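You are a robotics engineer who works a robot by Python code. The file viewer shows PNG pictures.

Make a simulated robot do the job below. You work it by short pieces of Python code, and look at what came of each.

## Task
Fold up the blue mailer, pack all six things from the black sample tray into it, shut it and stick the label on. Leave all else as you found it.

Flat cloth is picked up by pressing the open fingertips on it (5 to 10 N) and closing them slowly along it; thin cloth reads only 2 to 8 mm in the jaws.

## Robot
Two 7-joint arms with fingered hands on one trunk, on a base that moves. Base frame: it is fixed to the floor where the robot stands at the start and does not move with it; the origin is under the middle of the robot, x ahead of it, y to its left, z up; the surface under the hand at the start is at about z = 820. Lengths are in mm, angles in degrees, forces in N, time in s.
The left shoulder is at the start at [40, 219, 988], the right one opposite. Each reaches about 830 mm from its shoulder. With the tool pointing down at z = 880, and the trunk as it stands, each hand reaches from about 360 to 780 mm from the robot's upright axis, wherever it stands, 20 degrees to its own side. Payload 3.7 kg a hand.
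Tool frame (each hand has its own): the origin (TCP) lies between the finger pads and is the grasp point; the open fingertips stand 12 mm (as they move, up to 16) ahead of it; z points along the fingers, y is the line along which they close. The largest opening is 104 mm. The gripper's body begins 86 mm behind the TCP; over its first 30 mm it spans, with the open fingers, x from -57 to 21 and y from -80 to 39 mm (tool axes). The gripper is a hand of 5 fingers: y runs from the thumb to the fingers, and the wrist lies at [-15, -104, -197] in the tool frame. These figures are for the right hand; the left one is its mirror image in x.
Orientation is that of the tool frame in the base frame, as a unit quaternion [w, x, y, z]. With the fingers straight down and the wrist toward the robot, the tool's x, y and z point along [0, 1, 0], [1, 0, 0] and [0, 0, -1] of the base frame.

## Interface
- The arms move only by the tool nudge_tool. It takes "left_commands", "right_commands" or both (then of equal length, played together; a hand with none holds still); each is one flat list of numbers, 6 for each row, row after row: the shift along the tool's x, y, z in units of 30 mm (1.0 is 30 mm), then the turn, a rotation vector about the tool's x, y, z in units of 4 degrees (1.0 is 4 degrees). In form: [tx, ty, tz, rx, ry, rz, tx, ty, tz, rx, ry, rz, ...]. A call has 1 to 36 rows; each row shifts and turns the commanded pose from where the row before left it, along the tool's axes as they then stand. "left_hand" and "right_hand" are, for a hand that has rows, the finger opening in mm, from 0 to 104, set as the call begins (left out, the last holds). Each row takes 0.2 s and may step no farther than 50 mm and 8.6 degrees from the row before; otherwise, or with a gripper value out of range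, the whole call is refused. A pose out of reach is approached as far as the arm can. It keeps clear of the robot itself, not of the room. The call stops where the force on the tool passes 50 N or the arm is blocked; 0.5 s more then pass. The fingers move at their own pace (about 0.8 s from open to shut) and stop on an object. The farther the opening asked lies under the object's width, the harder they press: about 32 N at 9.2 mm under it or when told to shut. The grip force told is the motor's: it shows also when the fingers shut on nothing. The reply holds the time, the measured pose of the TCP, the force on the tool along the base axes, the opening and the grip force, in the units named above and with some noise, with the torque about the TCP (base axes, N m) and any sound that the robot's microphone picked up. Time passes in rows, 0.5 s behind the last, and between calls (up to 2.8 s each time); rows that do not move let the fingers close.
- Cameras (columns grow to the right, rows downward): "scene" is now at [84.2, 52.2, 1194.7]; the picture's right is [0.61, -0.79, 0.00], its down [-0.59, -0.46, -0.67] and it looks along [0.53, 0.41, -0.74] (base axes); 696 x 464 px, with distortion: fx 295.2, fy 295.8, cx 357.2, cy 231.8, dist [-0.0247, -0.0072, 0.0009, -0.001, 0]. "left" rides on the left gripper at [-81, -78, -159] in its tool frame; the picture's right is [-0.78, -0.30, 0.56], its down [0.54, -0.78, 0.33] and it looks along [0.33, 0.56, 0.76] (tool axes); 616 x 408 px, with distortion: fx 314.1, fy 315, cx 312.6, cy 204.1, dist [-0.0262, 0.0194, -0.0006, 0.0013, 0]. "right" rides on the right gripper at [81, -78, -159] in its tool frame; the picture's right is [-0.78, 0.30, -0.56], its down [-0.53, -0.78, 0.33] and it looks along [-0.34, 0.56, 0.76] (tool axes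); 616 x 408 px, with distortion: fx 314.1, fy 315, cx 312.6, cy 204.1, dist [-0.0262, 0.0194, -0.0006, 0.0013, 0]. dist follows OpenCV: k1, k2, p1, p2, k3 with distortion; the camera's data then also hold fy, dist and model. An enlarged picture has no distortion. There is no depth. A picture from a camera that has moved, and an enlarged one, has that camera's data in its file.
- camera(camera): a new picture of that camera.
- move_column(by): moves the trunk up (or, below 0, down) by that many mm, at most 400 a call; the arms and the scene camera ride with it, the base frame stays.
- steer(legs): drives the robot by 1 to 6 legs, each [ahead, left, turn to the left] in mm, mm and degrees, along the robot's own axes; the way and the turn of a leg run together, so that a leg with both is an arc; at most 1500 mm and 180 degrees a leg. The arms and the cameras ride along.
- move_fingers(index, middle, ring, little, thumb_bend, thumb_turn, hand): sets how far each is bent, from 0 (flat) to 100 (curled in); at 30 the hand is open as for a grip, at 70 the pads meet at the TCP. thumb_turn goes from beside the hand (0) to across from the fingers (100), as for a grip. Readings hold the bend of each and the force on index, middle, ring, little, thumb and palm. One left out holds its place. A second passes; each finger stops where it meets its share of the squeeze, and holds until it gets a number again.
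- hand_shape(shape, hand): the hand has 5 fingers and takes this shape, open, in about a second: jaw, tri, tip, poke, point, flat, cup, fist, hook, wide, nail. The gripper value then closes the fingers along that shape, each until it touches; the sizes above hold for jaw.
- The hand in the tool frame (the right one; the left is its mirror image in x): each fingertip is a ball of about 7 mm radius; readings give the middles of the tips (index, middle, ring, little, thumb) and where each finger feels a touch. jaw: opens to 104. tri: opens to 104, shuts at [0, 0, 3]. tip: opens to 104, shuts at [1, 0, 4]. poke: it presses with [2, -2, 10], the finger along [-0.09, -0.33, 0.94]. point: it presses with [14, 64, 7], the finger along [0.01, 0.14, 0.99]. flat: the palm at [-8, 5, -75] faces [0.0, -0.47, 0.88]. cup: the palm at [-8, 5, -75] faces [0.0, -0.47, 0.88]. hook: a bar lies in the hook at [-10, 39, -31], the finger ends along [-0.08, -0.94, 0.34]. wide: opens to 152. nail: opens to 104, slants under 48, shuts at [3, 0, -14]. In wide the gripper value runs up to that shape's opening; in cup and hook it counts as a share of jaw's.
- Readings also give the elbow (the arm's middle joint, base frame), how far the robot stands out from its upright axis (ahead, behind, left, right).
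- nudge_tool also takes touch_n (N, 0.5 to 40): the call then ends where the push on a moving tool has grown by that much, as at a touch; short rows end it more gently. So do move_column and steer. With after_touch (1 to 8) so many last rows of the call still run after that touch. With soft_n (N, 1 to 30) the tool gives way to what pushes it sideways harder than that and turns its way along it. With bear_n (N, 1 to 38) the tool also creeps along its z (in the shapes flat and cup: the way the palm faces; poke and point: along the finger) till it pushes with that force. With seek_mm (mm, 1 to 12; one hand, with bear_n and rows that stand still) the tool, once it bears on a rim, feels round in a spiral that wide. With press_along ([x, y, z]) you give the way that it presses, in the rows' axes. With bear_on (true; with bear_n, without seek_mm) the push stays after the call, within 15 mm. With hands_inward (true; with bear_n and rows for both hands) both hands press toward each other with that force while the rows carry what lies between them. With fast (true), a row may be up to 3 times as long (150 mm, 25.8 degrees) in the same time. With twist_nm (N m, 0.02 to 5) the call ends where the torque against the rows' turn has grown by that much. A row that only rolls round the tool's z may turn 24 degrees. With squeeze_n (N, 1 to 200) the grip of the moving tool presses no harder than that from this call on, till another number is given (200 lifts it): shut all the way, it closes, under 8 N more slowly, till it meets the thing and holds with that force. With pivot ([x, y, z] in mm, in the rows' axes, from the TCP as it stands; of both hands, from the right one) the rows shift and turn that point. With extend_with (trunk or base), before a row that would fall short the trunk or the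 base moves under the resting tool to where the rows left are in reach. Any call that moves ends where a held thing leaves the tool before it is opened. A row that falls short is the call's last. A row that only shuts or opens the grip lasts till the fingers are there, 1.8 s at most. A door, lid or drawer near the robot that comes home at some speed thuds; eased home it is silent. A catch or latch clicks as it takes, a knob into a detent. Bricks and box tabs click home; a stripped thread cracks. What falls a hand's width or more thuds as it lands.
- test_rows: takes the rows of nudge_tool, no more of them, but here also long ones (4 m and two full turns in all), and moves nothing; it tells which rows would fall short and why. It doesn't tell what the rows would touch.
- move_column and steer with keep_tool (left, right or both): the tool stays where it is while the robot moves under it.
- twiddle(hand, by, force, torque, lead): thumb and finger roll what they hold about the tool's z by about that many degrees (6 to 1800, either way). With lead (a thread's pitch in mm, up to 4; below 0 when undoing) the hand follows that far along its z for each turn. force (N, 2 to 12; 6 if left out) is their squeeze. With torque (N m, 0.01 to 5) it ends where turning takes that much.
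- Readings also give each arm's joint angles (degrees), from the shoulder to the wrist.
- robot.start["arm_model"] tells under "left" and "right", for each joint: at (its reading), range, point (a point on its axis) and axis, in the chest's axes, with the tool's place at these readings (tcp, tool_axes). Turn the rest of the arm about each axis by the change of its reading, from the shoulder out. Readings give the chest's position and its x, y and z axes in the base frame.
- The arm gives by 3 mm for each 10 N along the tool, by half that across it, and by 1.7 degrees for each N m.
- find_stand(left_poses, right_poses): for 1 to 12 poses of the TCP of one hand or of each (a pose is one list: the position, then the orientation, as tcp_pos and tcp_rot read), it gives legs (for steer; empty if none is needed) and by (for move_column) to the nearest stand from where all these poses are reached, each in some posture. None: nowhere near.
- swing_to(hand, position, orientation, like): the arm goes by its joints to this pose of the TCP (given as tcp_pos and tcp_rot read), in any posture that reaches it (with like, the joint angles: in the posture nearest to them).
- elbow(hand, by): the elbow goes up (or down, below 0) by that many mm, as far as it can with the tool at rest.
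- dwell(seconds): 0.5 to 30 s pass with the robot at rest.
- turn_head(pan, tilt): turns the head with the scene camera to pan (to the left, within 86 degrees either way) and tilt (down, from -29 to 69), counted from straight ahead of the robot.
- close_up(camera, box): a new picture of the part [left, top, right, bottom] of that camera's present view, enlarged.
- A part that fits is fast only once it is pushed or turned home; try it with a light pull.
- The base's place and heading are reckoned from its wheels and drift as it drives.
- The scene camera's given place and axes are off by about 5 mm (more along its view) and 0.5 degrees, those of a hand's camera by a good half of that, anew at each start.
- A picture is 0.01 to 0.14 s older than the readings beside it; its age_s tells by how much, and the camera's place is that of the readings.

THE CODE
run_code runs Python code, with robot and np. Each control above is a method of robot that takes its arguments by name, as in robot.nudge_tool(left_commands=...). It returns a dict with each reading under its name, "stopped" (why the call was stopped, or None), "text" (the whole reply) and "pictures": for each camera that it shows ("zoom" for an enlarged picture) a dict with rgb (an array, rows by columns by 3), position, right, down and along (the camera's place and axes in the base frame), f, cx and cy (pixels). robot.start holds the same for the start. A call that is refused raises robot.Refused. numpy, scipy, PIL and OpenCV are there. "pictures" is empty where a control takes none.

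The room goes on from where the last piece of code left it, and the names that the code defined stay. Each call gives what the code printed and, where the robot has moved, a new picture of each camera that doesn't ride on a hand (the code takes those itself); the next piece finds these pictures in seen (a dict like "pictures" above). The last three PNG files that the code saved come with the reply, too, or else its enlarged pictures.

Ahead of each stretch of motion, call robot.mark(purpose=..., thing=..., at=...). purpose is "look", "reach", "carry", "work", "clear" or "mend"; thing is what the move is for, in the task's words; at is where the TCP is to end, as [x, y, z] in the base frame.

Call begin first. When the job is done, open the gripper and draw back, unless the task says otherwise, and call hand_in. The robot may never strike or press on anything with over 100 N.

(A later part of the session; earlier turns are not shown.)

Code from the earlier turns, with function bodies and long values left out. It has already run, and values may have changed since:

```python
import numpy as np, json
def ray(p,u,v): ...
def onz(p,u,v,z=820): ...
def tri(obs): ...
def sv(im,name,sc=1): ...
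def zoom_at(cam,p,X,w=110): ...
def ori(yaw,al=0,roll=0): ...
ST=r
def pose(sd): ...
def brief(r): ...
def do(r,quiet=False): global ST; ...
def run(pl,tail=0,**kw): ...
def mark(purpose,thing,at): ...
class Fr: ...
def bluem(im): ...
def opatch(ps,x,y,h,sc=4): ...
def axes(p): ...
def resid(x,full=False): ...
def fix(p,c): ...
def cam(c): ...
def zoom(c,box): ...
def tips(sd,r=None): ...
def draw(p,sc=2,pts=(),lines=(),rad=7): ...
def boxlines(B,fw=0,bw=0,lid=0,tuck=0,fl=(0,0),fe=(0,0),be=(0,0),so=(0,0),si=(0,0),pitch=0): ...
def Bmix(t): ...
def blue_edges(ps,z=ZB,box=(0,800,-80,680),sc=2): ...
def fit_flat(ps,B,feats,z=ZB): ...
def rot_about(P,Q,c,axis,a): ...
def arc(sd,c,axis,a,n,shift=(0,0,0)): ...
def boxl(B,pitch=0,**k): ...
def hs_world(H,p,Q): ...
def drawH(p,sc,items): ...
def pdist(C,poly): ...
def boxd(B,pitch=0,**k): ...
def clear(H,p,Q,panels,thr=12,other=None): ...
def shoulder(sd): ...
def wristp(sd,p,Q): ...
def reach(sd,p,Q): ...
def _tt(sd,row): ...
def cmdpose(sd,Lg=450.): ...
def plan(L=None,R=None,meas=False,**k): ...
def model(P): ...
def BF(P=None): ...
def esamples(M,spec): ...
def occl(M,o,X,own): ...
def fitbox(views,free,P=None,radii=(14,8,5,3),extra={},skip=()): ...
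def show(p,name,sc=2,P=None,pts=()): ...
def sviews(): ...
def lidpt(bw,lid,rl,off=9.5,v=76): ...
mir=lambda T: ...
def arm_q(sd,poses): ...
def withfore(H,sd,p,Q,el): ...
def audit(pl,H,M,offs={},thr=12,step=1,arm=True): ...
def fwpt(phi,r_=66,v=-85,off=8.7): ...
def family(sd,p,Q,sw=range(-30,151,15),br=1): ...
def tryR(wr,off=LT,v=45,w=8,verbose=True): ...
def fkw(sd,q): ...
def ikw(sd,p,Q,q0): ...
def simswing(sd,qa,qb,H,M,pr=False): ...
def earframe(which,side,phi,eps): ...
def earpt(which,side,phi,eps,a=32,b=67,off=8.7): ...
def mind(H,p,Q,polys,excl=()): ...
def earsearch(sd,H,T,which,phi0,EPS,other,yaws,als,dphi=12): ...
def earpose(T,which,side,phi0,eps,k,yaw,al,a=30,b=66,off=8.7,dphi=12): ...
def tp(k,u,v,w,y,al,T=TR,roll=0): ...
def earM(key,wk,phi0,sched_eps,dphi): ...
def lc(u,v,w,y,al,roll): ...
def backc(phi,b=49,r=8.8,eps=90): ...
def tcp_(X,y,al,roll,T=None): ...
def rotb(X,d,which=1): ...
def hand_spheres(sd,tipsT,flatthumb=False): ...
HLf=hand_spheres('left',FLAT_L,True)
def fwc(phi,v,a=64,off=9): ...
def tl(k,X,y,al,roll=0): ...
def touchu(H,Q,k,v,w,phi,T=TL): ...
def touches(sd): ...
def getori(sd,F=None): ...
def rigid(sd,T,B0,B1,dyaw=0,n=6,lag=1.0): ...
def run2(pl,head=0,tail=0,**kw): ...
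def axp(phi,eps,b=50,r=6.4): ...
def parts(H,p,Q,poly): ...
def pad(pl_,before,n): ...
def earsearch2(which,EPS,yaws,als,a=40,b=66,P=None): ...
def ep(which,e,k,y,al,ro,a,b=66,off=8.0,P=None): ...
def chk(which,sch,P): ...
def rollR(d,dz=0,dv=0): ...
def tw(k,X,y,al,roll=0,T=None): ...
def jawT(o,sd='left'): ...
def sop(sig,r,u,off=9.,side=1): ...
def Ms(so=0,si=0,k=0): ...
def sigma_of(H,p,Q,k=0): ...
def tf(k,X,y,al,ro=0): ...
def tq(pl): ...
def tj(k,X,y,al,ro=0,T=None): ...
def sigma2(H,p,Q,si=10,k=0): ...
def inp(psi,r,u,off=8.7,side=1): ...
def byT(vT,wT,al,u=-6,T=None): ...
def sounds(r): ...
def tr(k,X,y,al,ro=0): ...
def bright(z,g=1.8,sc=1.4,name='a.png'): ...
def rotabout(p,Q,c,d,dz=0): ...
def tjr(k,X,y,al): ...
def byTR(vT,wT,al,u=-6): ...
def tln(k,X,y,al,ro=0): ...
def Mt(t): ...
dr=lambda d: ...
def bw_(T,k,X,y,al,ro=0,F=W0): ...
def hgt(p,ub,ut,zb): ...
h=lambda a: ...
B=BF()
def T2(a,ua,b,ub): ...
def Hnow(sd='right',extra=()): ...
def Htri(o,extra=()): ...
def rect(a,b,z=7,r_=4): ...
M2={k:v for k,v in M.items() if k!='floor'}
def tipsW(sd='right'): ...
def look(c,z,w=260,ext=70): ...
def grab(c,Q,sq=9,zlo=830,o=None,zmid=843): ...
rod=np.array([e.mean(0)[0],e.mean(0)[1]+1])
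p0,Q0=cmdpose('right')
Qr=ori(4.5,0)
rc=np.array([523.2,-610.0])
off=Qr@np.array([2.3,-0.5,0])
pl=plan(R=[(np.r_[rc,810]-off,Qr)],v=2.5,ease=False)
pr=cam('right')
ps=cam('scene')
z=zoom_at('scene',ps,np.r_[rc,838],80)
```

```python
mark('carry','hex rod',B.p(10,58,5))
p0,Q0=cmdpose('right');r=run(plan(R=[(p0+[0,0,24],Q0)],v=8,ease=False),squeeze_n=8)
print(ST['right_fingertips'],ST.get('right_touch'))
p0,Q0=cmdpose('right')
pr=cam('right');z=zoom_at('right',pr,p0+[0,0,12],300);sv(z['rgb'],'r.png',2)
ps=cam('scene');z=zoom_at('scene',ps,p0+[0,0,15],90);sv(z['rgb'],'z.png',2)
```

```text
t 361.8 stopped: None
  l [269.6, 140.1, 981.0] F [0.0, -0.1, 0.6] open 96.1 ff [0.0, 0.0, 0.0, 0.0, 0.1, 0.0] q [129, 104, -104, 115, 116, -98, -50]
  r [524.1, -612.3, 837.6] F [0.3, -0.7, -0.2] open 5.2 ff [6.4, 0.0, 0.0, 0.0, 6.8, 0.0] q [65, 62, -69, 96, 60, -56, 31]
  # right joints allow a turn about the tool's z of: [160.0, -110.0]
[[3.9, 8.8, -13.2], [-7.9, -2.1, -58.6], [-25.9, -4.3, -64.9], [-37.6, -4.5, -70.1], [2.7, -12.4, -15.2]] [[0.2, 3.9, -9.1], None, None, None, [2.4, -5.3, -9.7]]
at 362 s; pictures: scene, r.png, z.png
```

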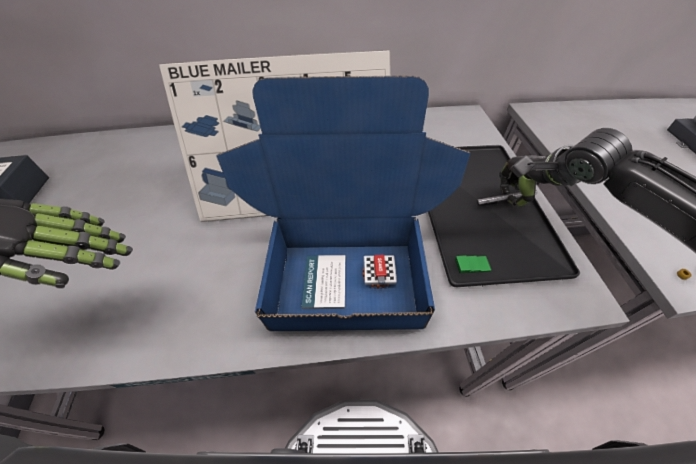

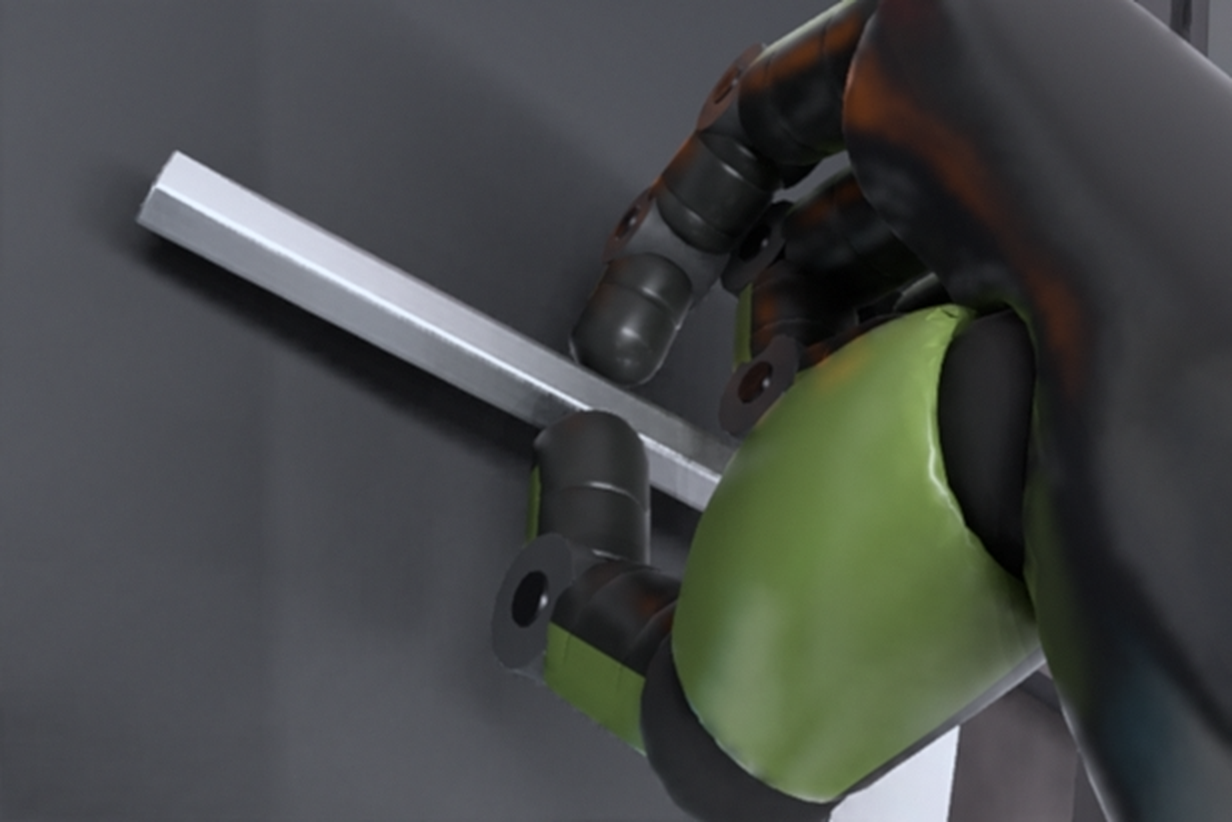

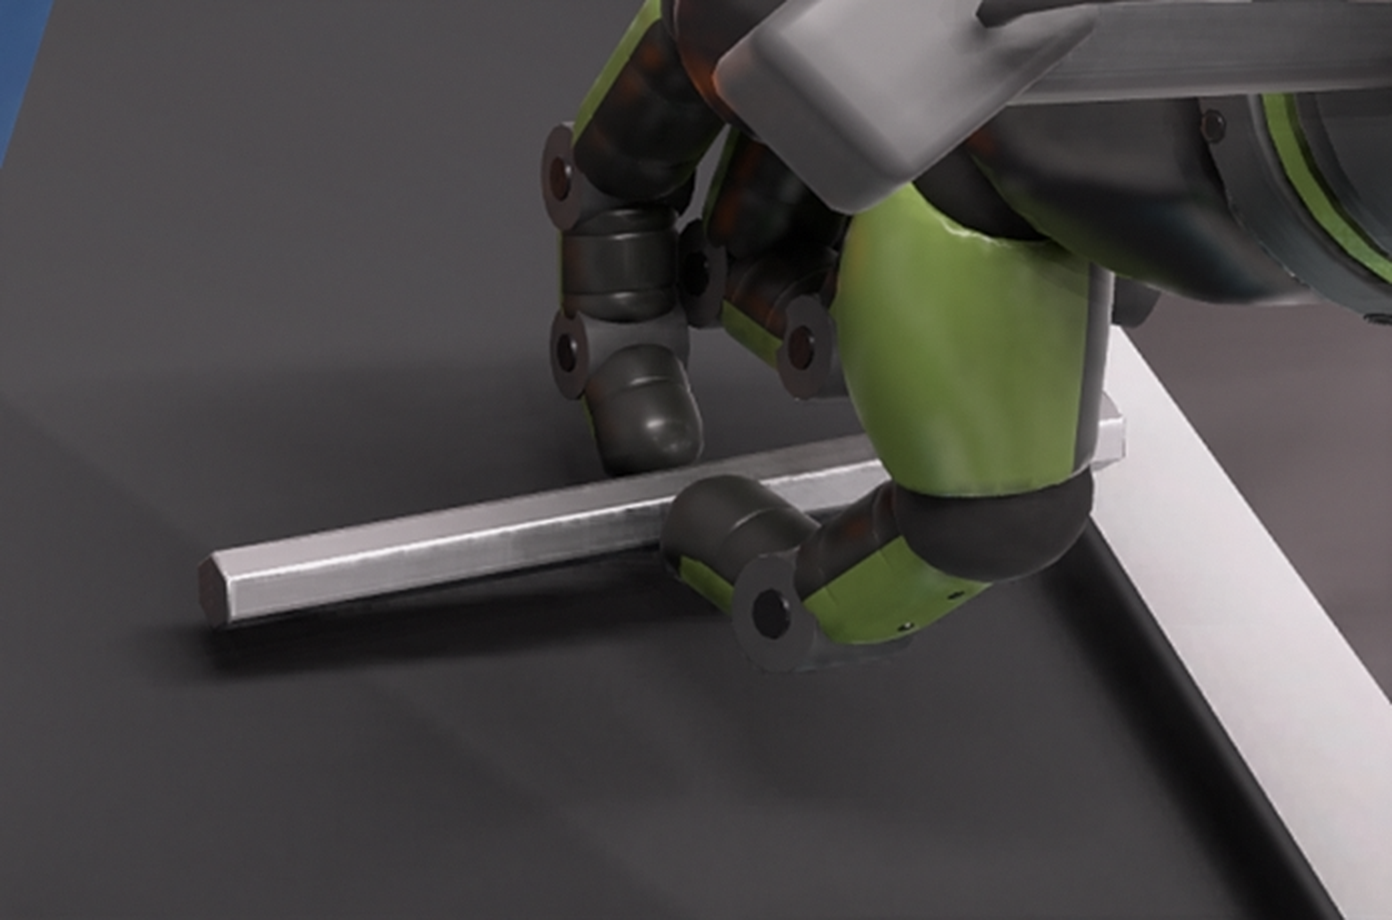

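```python
zs=z
zr=zoom_at('right',pr,p0+[0,0,12],300)
p,Q=pose('right')
for a,b in(((155,186),(230,579)),((177,151),(215,551)),((137,221),(232,616))):
    X,e=tri([(zr,*h(a)),(zs,*h(b))]);print(np.round(X,1),np.round(Q.T@(X-p),1),e)
# near top edge: plane from each camera
def plane(c,a,b):
    o,d1=ray(c,*h(a));_,d2=ray(c,*h(b));n=np.cross(d1,d2);n/=np.linalg.norm(n);return n,n@o
n1,d1=plane(zr,(155,186),(718,478));n2,d2=plane(zs,(230,579),(1124,418))
t=np.cross(n1,n2);t/=np.linalg.norm(t);X=np.linalg.solve(np.array([n1,n2,Q[:,0]]),[d1,d2,Q[:,0]@p+3]);print(Q.T@t,Q.T@(X-p))
r=do(robot.dwell(seconds=0.5)) if 0 else None
```

```text
[ 513.1 -542.3  847.1] [70.7 -5.6 -9.6] [0.260514665763449, 0.26051466576314997]
[ 519.  -541.9  846.9] [70.6  0.3 -9.4] [0.32074079494706187, 0.32074079494691343]
[ 510.  -543.2  842.5] [70.  -8.7 -5. ] [0.15248101931669997, 0.15248101931663088]
[-0.99393567  0.02216782 -0.10770549] [  3.          -3.00068132 -15.26206522]
at 362 s; pictures: 1573_zoom.png
```

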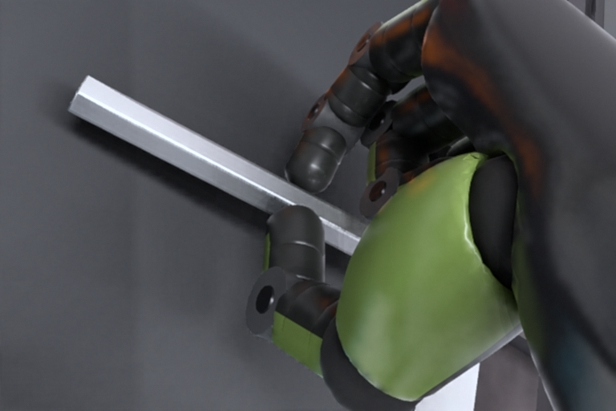

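```python
bx=None
def rodpic():
    return zoom('right',[200,130,380,250])
a1=rodpic();t1=ST['right_fingertips']
r=do(robot.dwell(seconds=2));print(t1,'\n',ST['right_fingertips'],ST.get('right_touch'))
a2=rodpic()
sv(np.vstack([a1['rgb'],a2['rgb']]),'r.png',1.5)
ps=cam('scene');z=zoom_at('scene',ps,p0+[0,0,15],45);sv(z['rgb'],'z.png',2)
```

```text
t 363.8 stopped: None
  l [269.6, 140.1, 981.0] F [-0.3, -0.3, 1.0] open 96.1 ff [0.0, 0.0, 0.0, 0.1, 0.0, 0.0] q [129, 104, -104, 115, 116, -98, -50]
  r [524.0, -612.4, 837.5] F [1.2, -0.7, -0.4] open 4.8 ff [6.9, 0.1, 0.1, 0.1, 6.8, 0.0] q [65, 62, -69, 96, 60, -56, 31]
[[3.9, 8.8, -13.2], [-7.9, -2.1, -58.6], [-25.9, -4.3, -64.9], [-37.6, -4.5, -70.1], [2.7, -12.4, -15.2]] 
 [[3.9, 8.8, -13.2], [-7.9, -2.1, -58.6], [-25.9, -4.3, -64.9], [-37.6, -4.5, -70.1], [2.7, -12.4, -15.2]] [[-0.5, 2.9, -9.0], None, None, None, [1.5, -5.4, -10.3]]
at 364 s; pictures: scene, r.png, z.png
```

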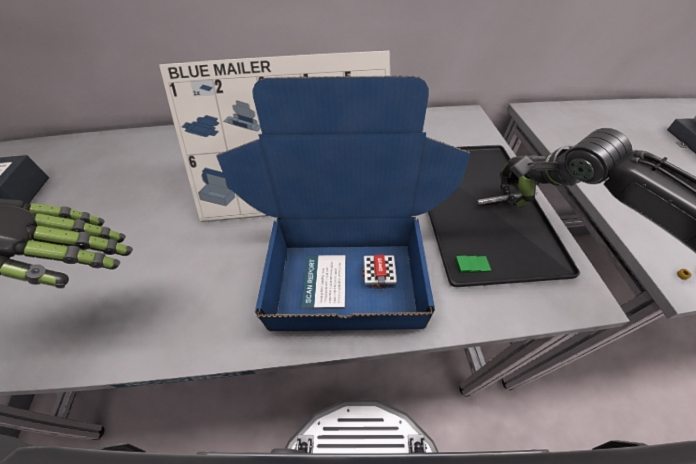

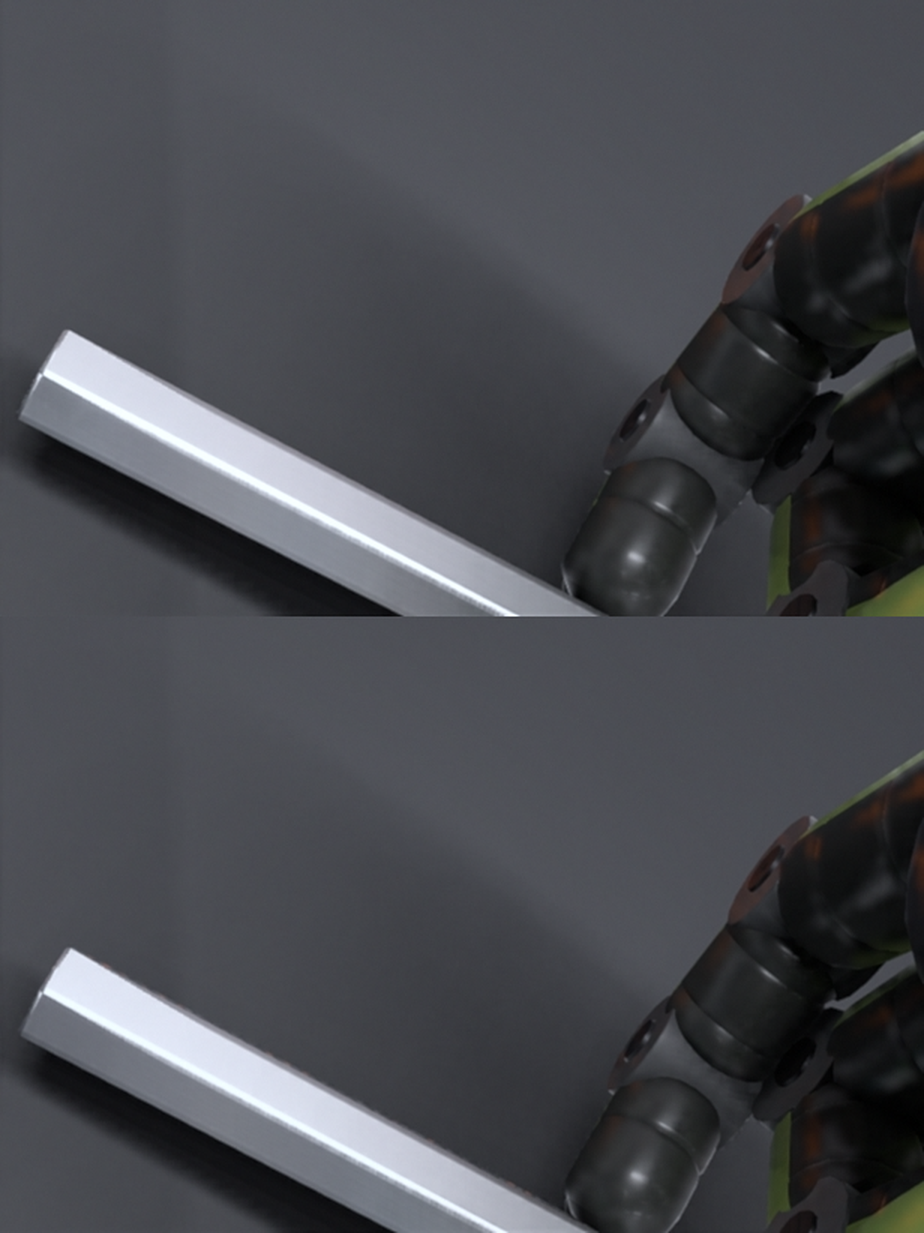

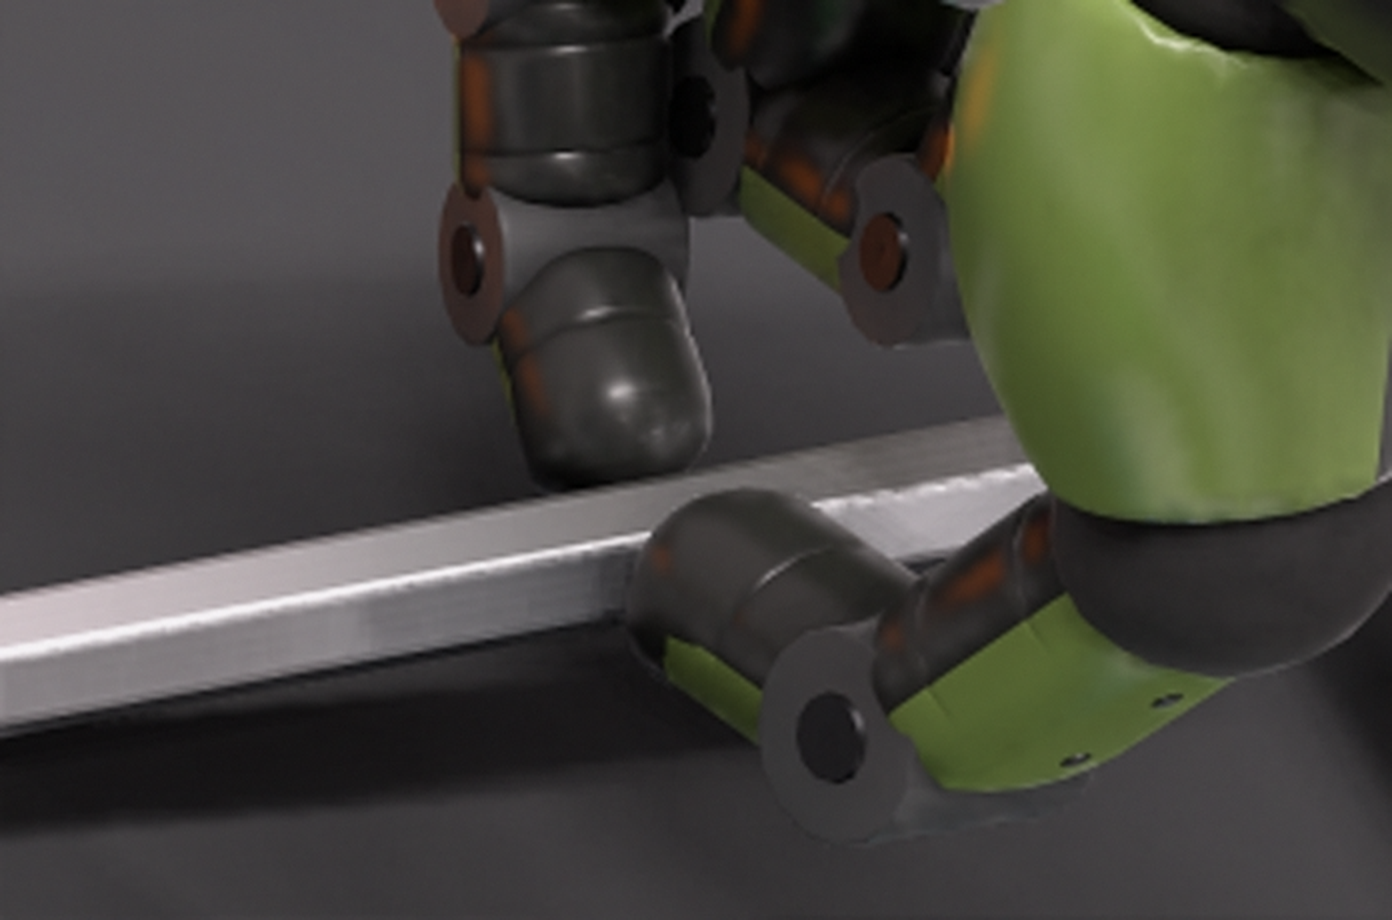

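```python
p0,Q0=cmdpose('right');d=-Q0[:,0]*26;d[2]=0
mark('mend','hex rod',p0+d+[0,0,-11])
pl=plan(R=[(p0+d*.8+[0,0,-1],Q0),(p0+d+[0,0,-5],Q0)],v=9);r=run(pl)
if not r['stopped']:
    pl=plan(R=[(p0+d+[0,0,-11.5],Q0)],v=2.2,ease=False);r=run(pl,touch_n=1.5)
print(ST['right_fingertips'],ST.get('right_touch'))
pr=cam('right');z=zoom_at('right',pr,p0+d+[0,0,5],300);sv(z['rgb'],'r.png',2)
ps=cam('scene');z=zoom_at('scene',ps,p0+d+[0,0,5],90);sv(z['rgb'],'z.png',2)
```

```text
t 365.1 stopped: None
  l [269.6, 140.0, 981.0] F [-0.8, -0.4, 0.6] open 96.1 ff [0.0, 0.0, 0.0, 0.1, 0.1, 0.0] q [129, 104, -104, 115, 116, -98, -50]
  r [528.0, -638.2, 833.6] F [0.0, 0.4, -0.4] open 4.6 ff [7.1, 0.1, 0.0, 0.0, 6.9, 0.0] q [64, 63, -69, 92, 64, -54, 25]
  # right joints allow a turn about the tool's z of: [150.0, -90.0]
t 366.1 stopped: None
  l [269.6, 140.0, 981.0] F [-0.1, -0.2, -0.9] open 96.1 ff [0.0, 0.1, 0.1, 0.1, 0.0, 0.0] q [129, 104, -104, 115, 116, -98, -50]
  r [525.8, -638.7, 827.3] F [-0.2, 0.4, 0.3] open 4.6 ff [7.5, 0.1, 0.1, 0.1, 7.4, 0.0] q [64, 63, -69, 92, 63, -53, 26]
  # right joints allow a turn about the tool's z of: [150.0, -90.0]
[[3.9, 8.8, -13.2], [-7.9, -2.1, -58.6], [-25.9, -4.3, -64.9], [-37.6, -4.5, -70.1], [2.7, -12.4, -15.2]] [[0.5, 2.5, -8.1], None, None, None, [0.9, -6.4, -9.6]]
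at 366 s; pictures: scene, r.png, z.png
```

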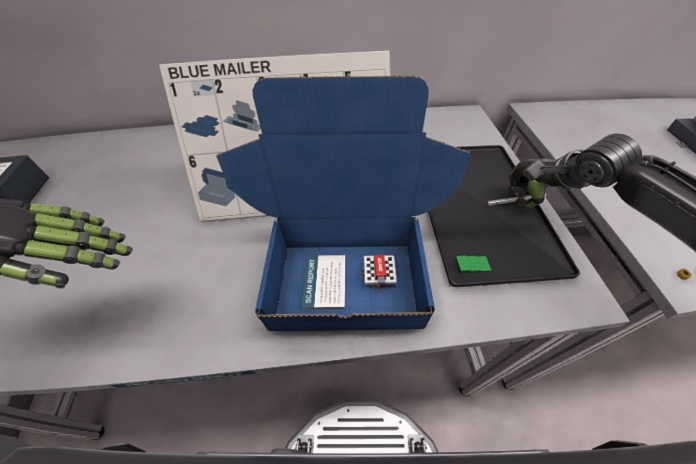

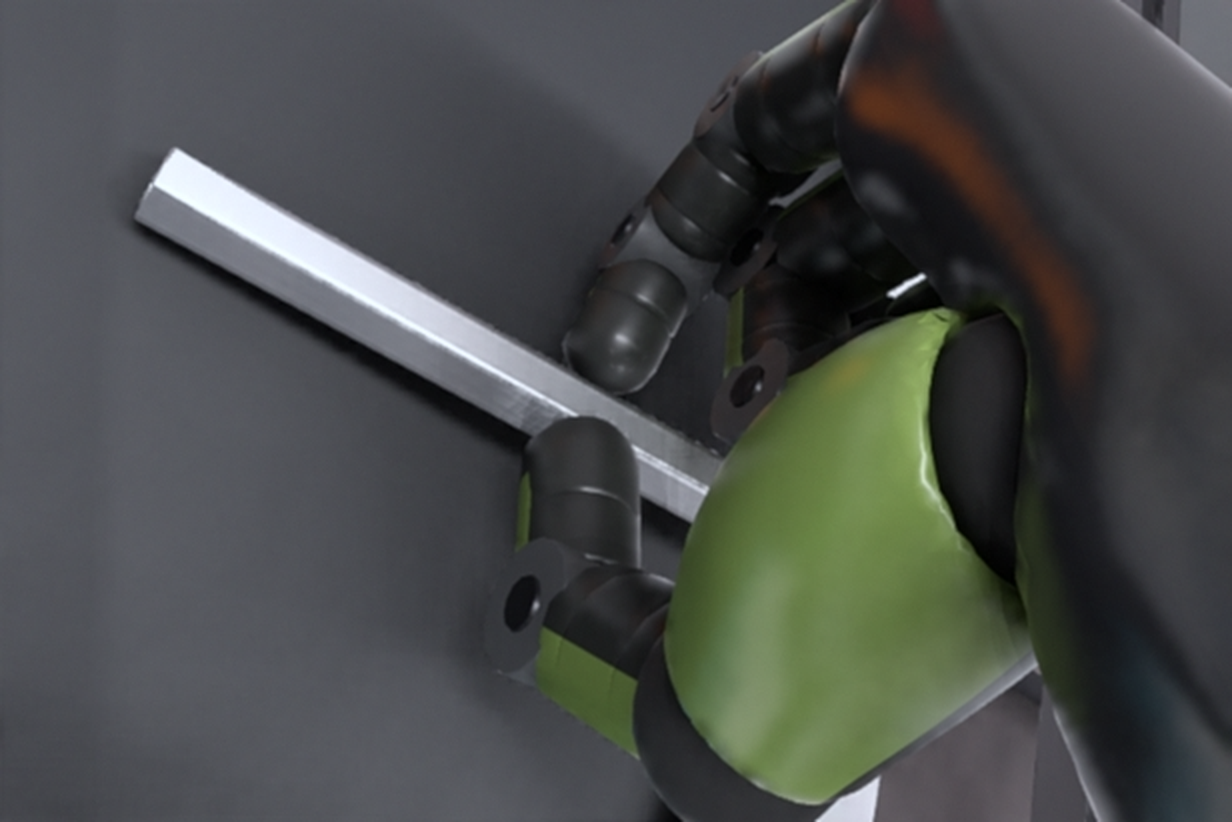

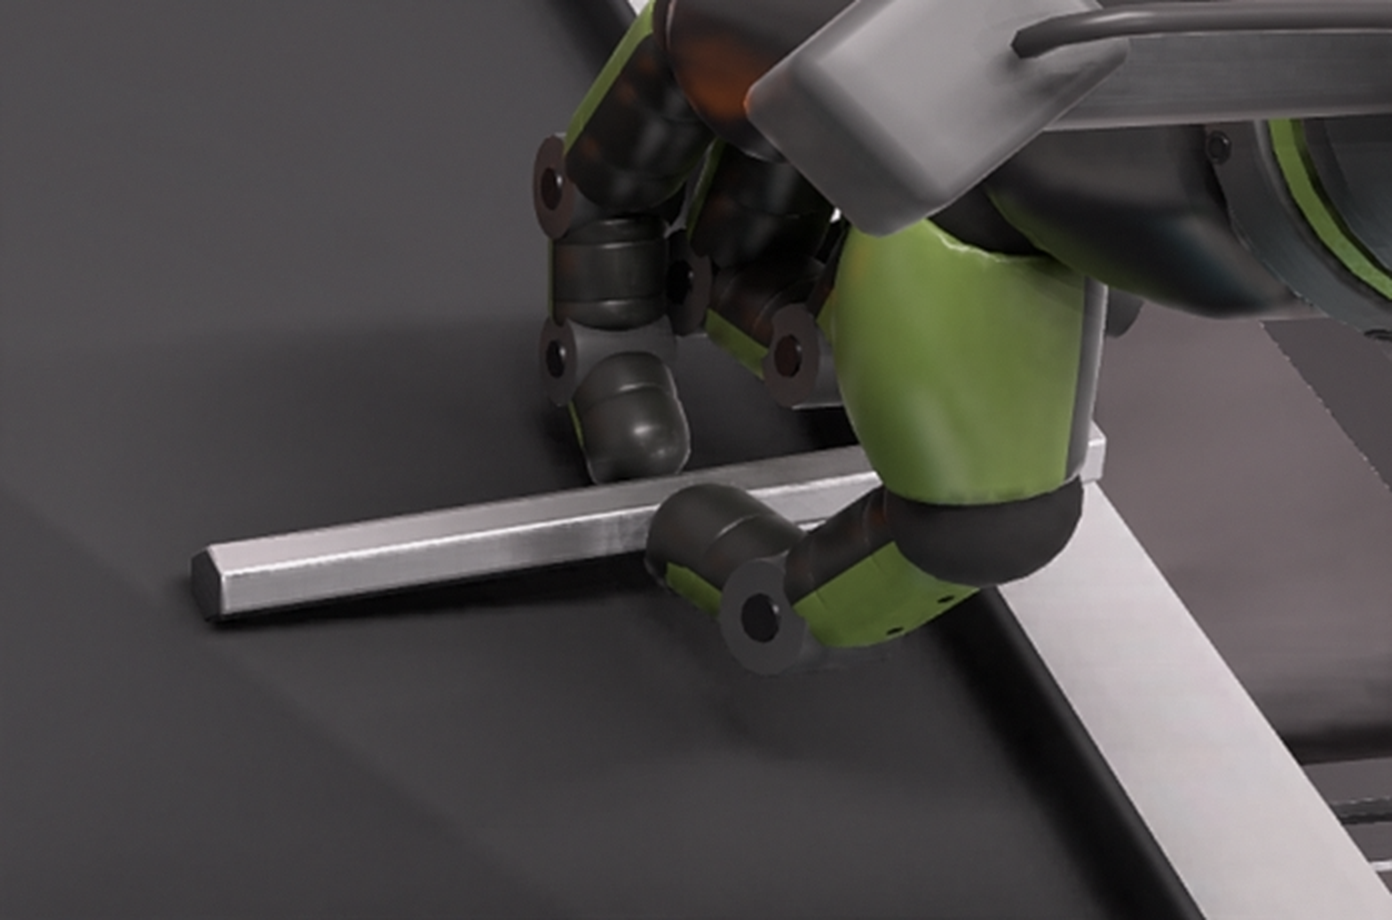

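```python
p0,Q0=cmdpose('right')
pl=plan(R=[(p0+[0,0,-6],Q0)],v=1.5,ease=False);r=run(pl,touch_n=1.2)
print(ST['right_fingertips'],ST.get('right_touch'))
pr=cam('right');z=zoom_at('right',pr,p0+[0,0,5],300);sv(z['rgb'],'r.png',2)
ps=cam('scene');z=zoom_at('scene',ps,p0+[0,0,5],90);sv(z['rgb'],'z.png',2)
```

```text
t 367.2 stopped: stopped in row 3 (right hand): the force on the tool changed by as much as was asked; the commanded pose now lies on the row's line, as far along as the tool got
  l [269.7, 140.0, 981.0] F [0.5, -0.9, -0.3] open 96.1 ff [0.0, 0.0, 0.0, 0.0, 0.0, 0.0] q [129, 104, -104, 115, 116, -98, -50]
  r [528.4, -638.7, 826.0] F [-0.4, 0.4, -0.1] open 4.5 ff [8.0, 0.1, 0.0, 0.1, 8.1, 0.0] q [64, 63, -69, 92, 63, -53, 25]
  # right joints allow a turn about the tool's z of: [150.0, -90.0]
  # stopped in row 3 (right hand): the force on the tool changed by as much as was asked; the commanded pose now lies on the row's line, as far along as the tool got
[[3.9, 8.8, -13.2], [-7.9, -2.1, -58.6], [-25.9, -4.3, -64.9], [-37.6, -4.5, -70.1], [2.7, -12.4, -15.2]] [[0.4, 3.2, -8.6], None, None, None, [1.4, -6.4, -10.0]]
at 367 s; pictures: scene, r.png, z.png
```

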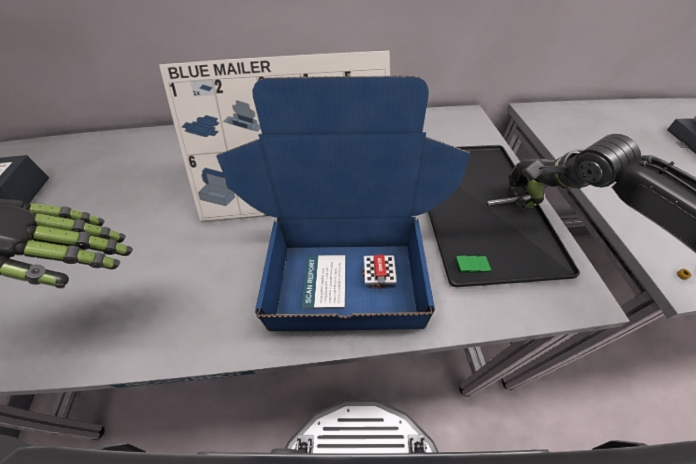

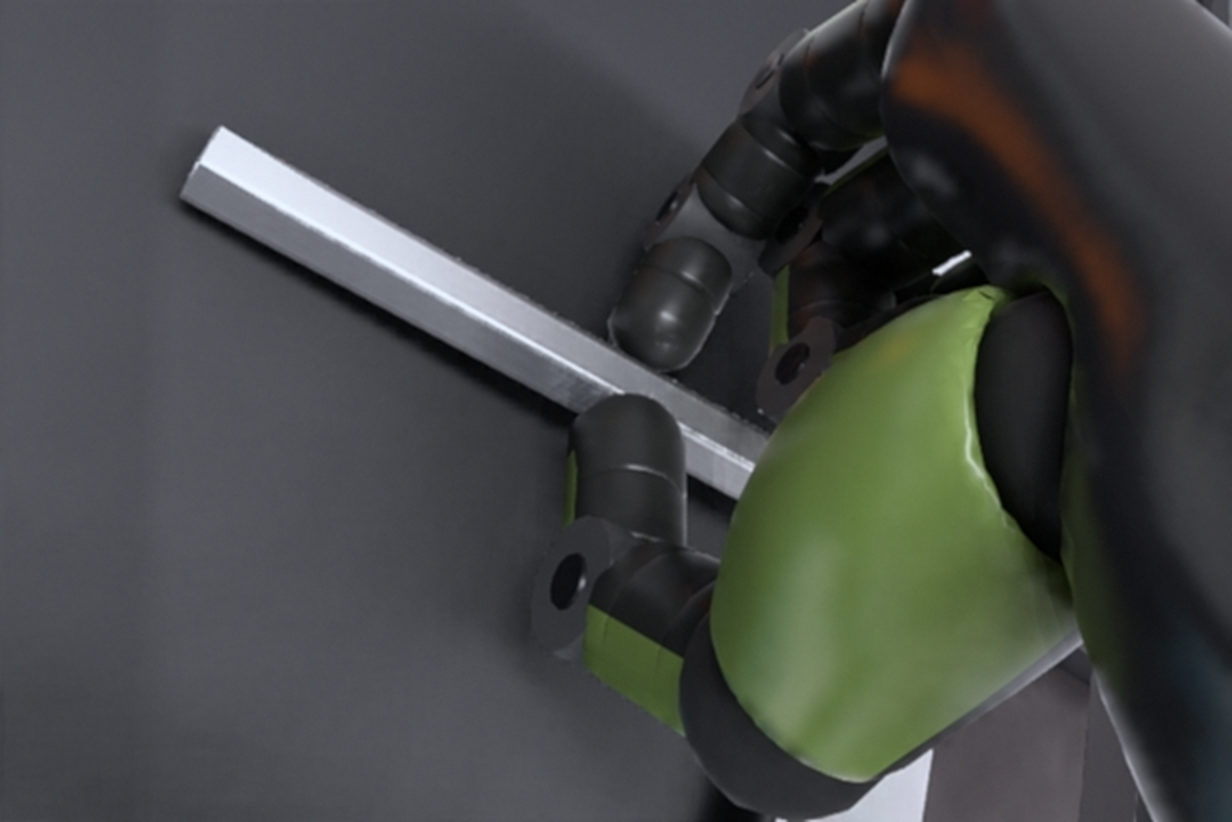

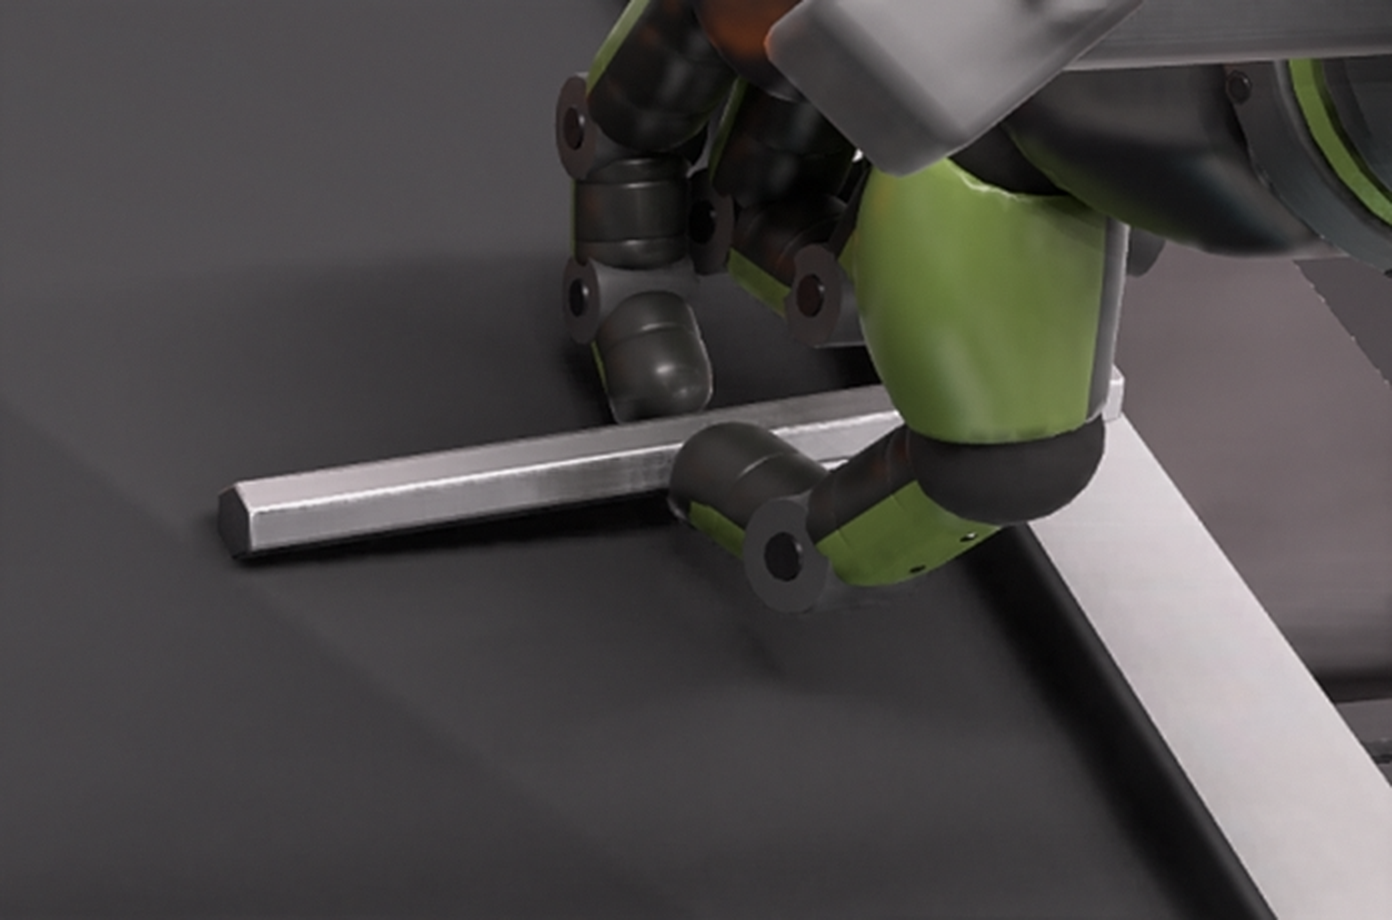

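```python
p0,Q0=cmdpose('right')
pl=plan(R=[(p0+[-1,3,29],Q0)],v=12,ease=False);r=run2(pl,head=3,right_hand=28)
r=do(robot.hand_shape(shape='tri',hand='right'))
pr=cam('right');zr=zoom_at('right',pr,p0+[0,0,5],300);sv(zr['rgb'],'r.png',2)
ps=cam('scene');zs=zoom_at('scene',ps,p0+[0,0,8],90);sv(zs['rgb'],'z.png',2)
```

```text
t 369.5 stopped: None
  l [269.6, 140.1, 981.0] F [-0.5, -0.2, 0.2] open 96.1 ff [0.0, 0.0, 0.0, 0.0, 0.1, 0.0] q [129, 104, -104, 115, 116, -98, -50]
  r [528.1, -635.1, 856.8] F [0.3, -0.2, 0.9] open 28.4 ff [0.0, 0.1, 0.0, 0.0, 0.0, 0.0] q [66, 63, -67, 93, 64, -57, 25]
  # right joints allow a turn about the tool's z of: [160.0, -100.0]
t 370.4 stopped: None
  l [269.6, 140.1, 981.0] F [-0.2, 0.0, 0.9] open 96.1 ff [0.1, 0.0, 0.1, 0.1, 0.0, 0.1] q [129, 104, -104, 115, 116, -98, -50]
  r [527.8, -634.9, 857.0] F [0.6, 0.0, -0.9] open 96.3 ff [0.0, 0.0, 0.0, 0.0, 0.0, 0.0] q [66, 63, -67, 93, 64, -57, 25]
at 370 s; pictures: scene, r.png, z.png
```

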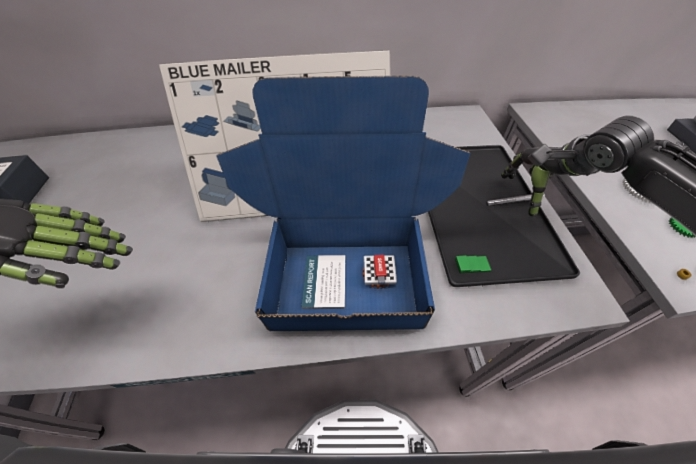

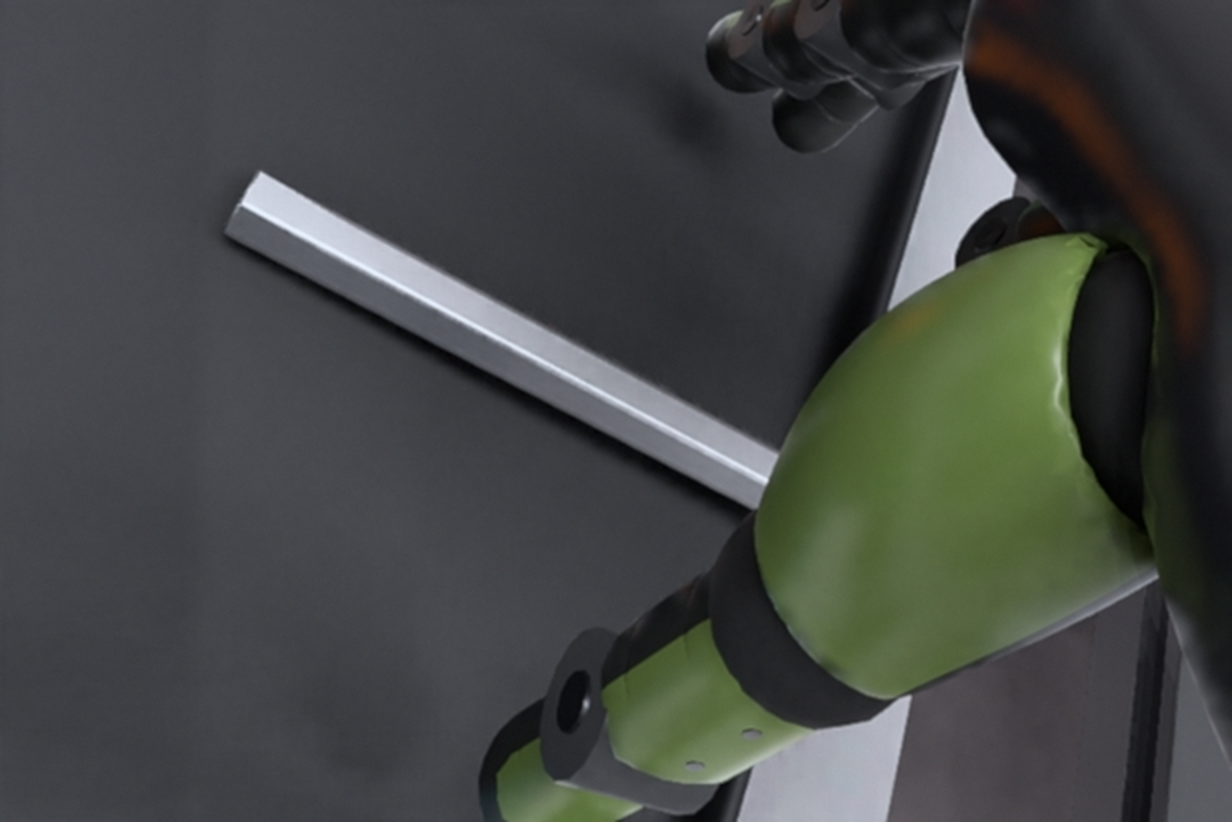

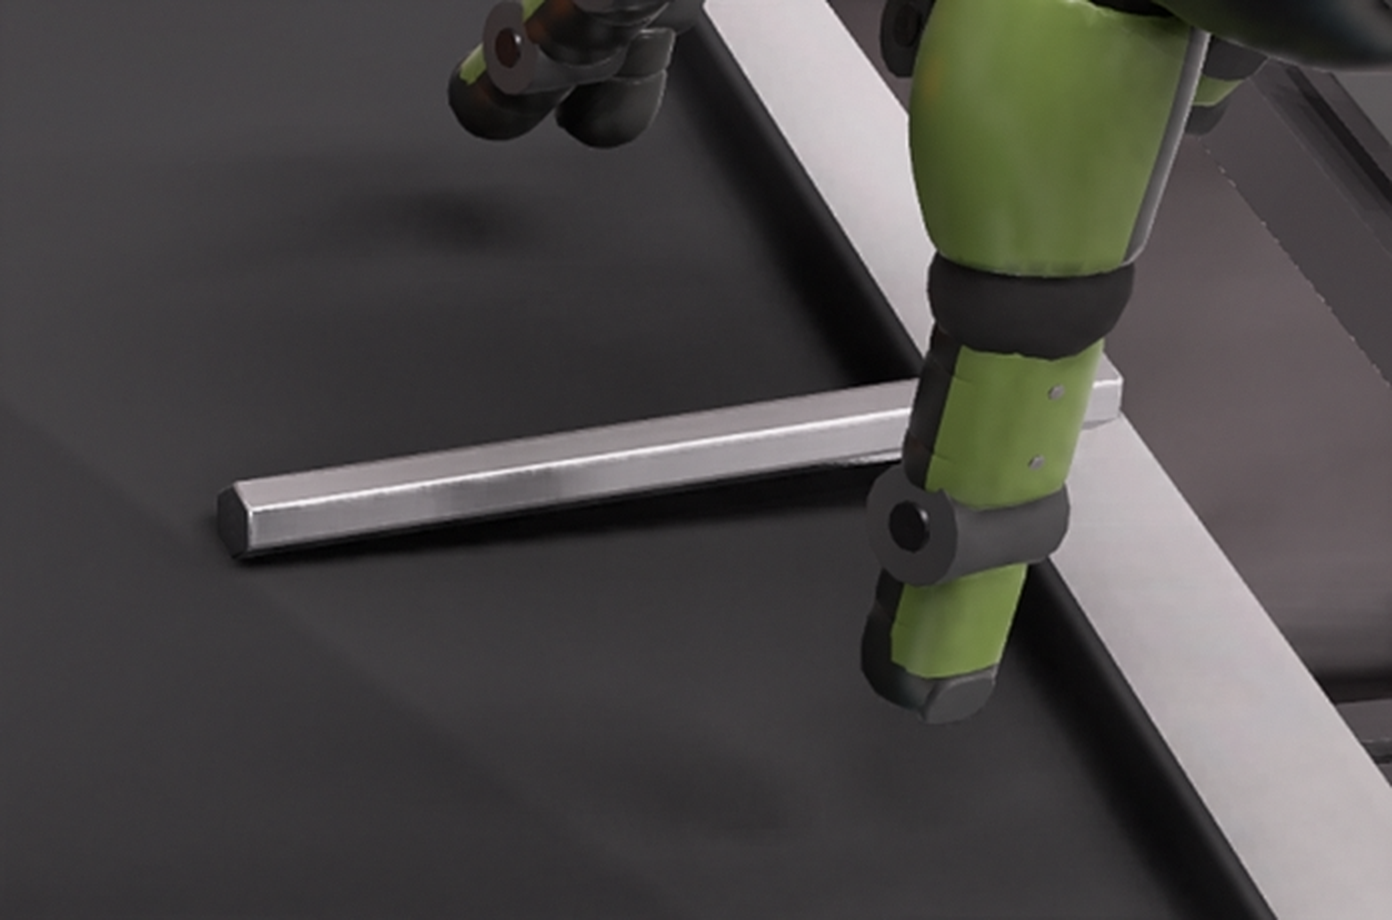

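```python
print(tri([(zr,*h((241,203))),(zs,*h((251,510)))]))
A0=(onz(zr,*h((241,203)),833.5)+onz(zr,*h((260,171)),833.5))/2;print(A0,onz(zs,*h((251,510)),833.5),onz(zr,*h((241,203)),833.5))
n1,d1=plane(zr,(241,203),(768,483));n2,d2=plane(zs,(251,510),(1122,379));t=np.cross(n1,n2);t/=np.linalg.norm(t);t*=-np.sign(t[1]);print(t,np.degrees(np.arcsin(t[2])),np.degrees(np.arctan2(t[0],-t[1])))
# with known length 130: right end from the scene camera alone
a=onz(zs,*h((251,510)),833.5)
for z_ in (840,842,844,846,848): b=onz(zs,*h((1122,379)),z_);print(z_,np.round(b,1),np.linalg.norm(b-a).round(1),np.degrees(np.arctan2(b[0]-a[0],a[1]-b[1])).round(1))
```

```text
(array([ 517.15186903, -568.53427377,  836.71646832]), [0.3811106697499225, 0.3811106697496734])
[ 521.1083556  -568.64858644  833.5       ] [ 520.5240854 -570.4528133  833.5      ] [ 518.18844245 -568.92272238  833.5       ]
[ 0.07915293 -0.99310617  0.08645781] 4.959859777111781 4.556977380345639
840 [ 535.4 -704.   840. ] 134.5 6.4
842 [ 533.5 -702.1  842. ] 132.5 5.6
844 [ 531.5 -700.2  844. ] 130.6 4.8
846 [ 529.6 -698.3  846. ] 128.8 4.0
848 [ 527.6 -696.4  848. ] 127.0 3.2
at 370 s; pictures: none, as the robot has not moved
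```

```python
Qr=ori(4.6,2,-5);c=np.array([526.4,-633.4,833.3]);pT=c-Qr@np.array([0.3,-0.8,3.4]);print(pT)
mark('reach','hex rod',pT)
pl=plan(R=[(pT+[0,0,8],Qr),(pT,Qr)],v=5);r=run(pl,right_hand=30,tail=1)
p,Q=pose('right');print(np.round(tipsW(),1)[[0,1,4]],getori('right',Fr(0,0,0)))
```

```text
[ 527.0786834  -633.34567137  836.73895874]
t 372.2 stopped: None
  l [269.4, 140.1, 981.0] F [0.2, -0.3, -0.2] open 96.1 ff [0.1, 0.0, 0.0, 0.1, 0.1, 0.1] q [129, 104, -104, 115, 116, -98, -50]
  r [524.7, -634.4, 837.2] F [0.8, 0.2, 0.3] open 30.1 ff [0.0, 0.1, 0.0, 0.0, 0.1, 0.0] q [64, 63, -69, 96, 56, -56, 29]
  # right joints allow a turn about the tool's z of: [160.0, -110.0]
[[ 544.8 -624.   833.6]
 [ 546.4 -641.8  835.4]
 [ 505.6 -634.7  834.7]] [ 4.8  1.9 -4.9]
at 372 s; pictures: scene
```

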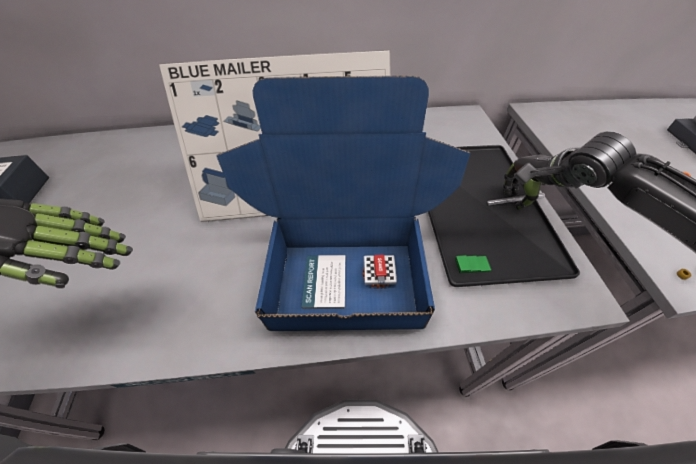

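```python
p0,Q0=cmdpose('right')
r=run2(plan(R=[(p0+[1.2,0.5,-1.5],Q0)],v=3,ease=False),tail=0)
r=do(robot.nudge_tool(right_commands=[0.]*6*4,right_hand=0,squeeze_n=10));print(ST['right_fingertips'],ST.get('right_touch'),np.round(tipsW(),1)[[0,1,4]])
pr=cam('right');zr=zoom_at('right',pr,p0,260);sv(zr['rgb'],'r.png',2)
ps=cam('scene');zs=zoom_at('scene',ps,p0,90);sv(zs['rgb'],'z.png',2)
```

```text
t 372.9 stopped: None
  l [269.2, 140.3, 981.0] F [0.0, 0.0, 0.1] open 96.1 ff [0.0, 0.0, 0.0, 0.0, 0.0, 0.1] q [129, 104, -104, 115, 116, -98, -50]
  r [528.5, -632.4, 837.2] F [0.7, -0.3, 4.0] open 30.0 ff [0.1, 0.1, 0.1, 0.0, 4.1, 0.1] q [64, 63, -69, 96, 56, -56, 29]
  # right joints allow a turn about the tool's z of: [160.0, -110.0]
t 375.3 stopped: None
  l [269.6, 140.2, 981.0] F [0.6, -0.1, -0.5] open 96.1 ff [0.0, 0.1, 0.1, 0.0, 0.0, 0.0] q [129, 104, -104, 115, 116, -98, -50]
  r [527.2, -633.1, 835.7] F [0.0, 0.4, 0.6] open 0.2 ff [0.5, 0.0, 0.0, 0.0, 0.1, 0.0] q [64, 63, -69, 96, 56, -56, 30]
  # right joints allow a turn about the tool's z of: [160.0, -110.0]
[[7.8, 6.3, 3.2], [-9.2, 2.7, 3.2], [-25.2, -7.5, -58.2], [-37.1, -7.9, -63.7], [0.7, -2.7, 0.7]] [[7.8, 9.3, -10.8], None, None, None, None] [[ 533.  -625.1  832.1]
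 [ 530.8 -642.3  833.4]
 [ 524.5 -632.7  834.9]]
at 375 s; pictures: scene, r.png, z.png
```

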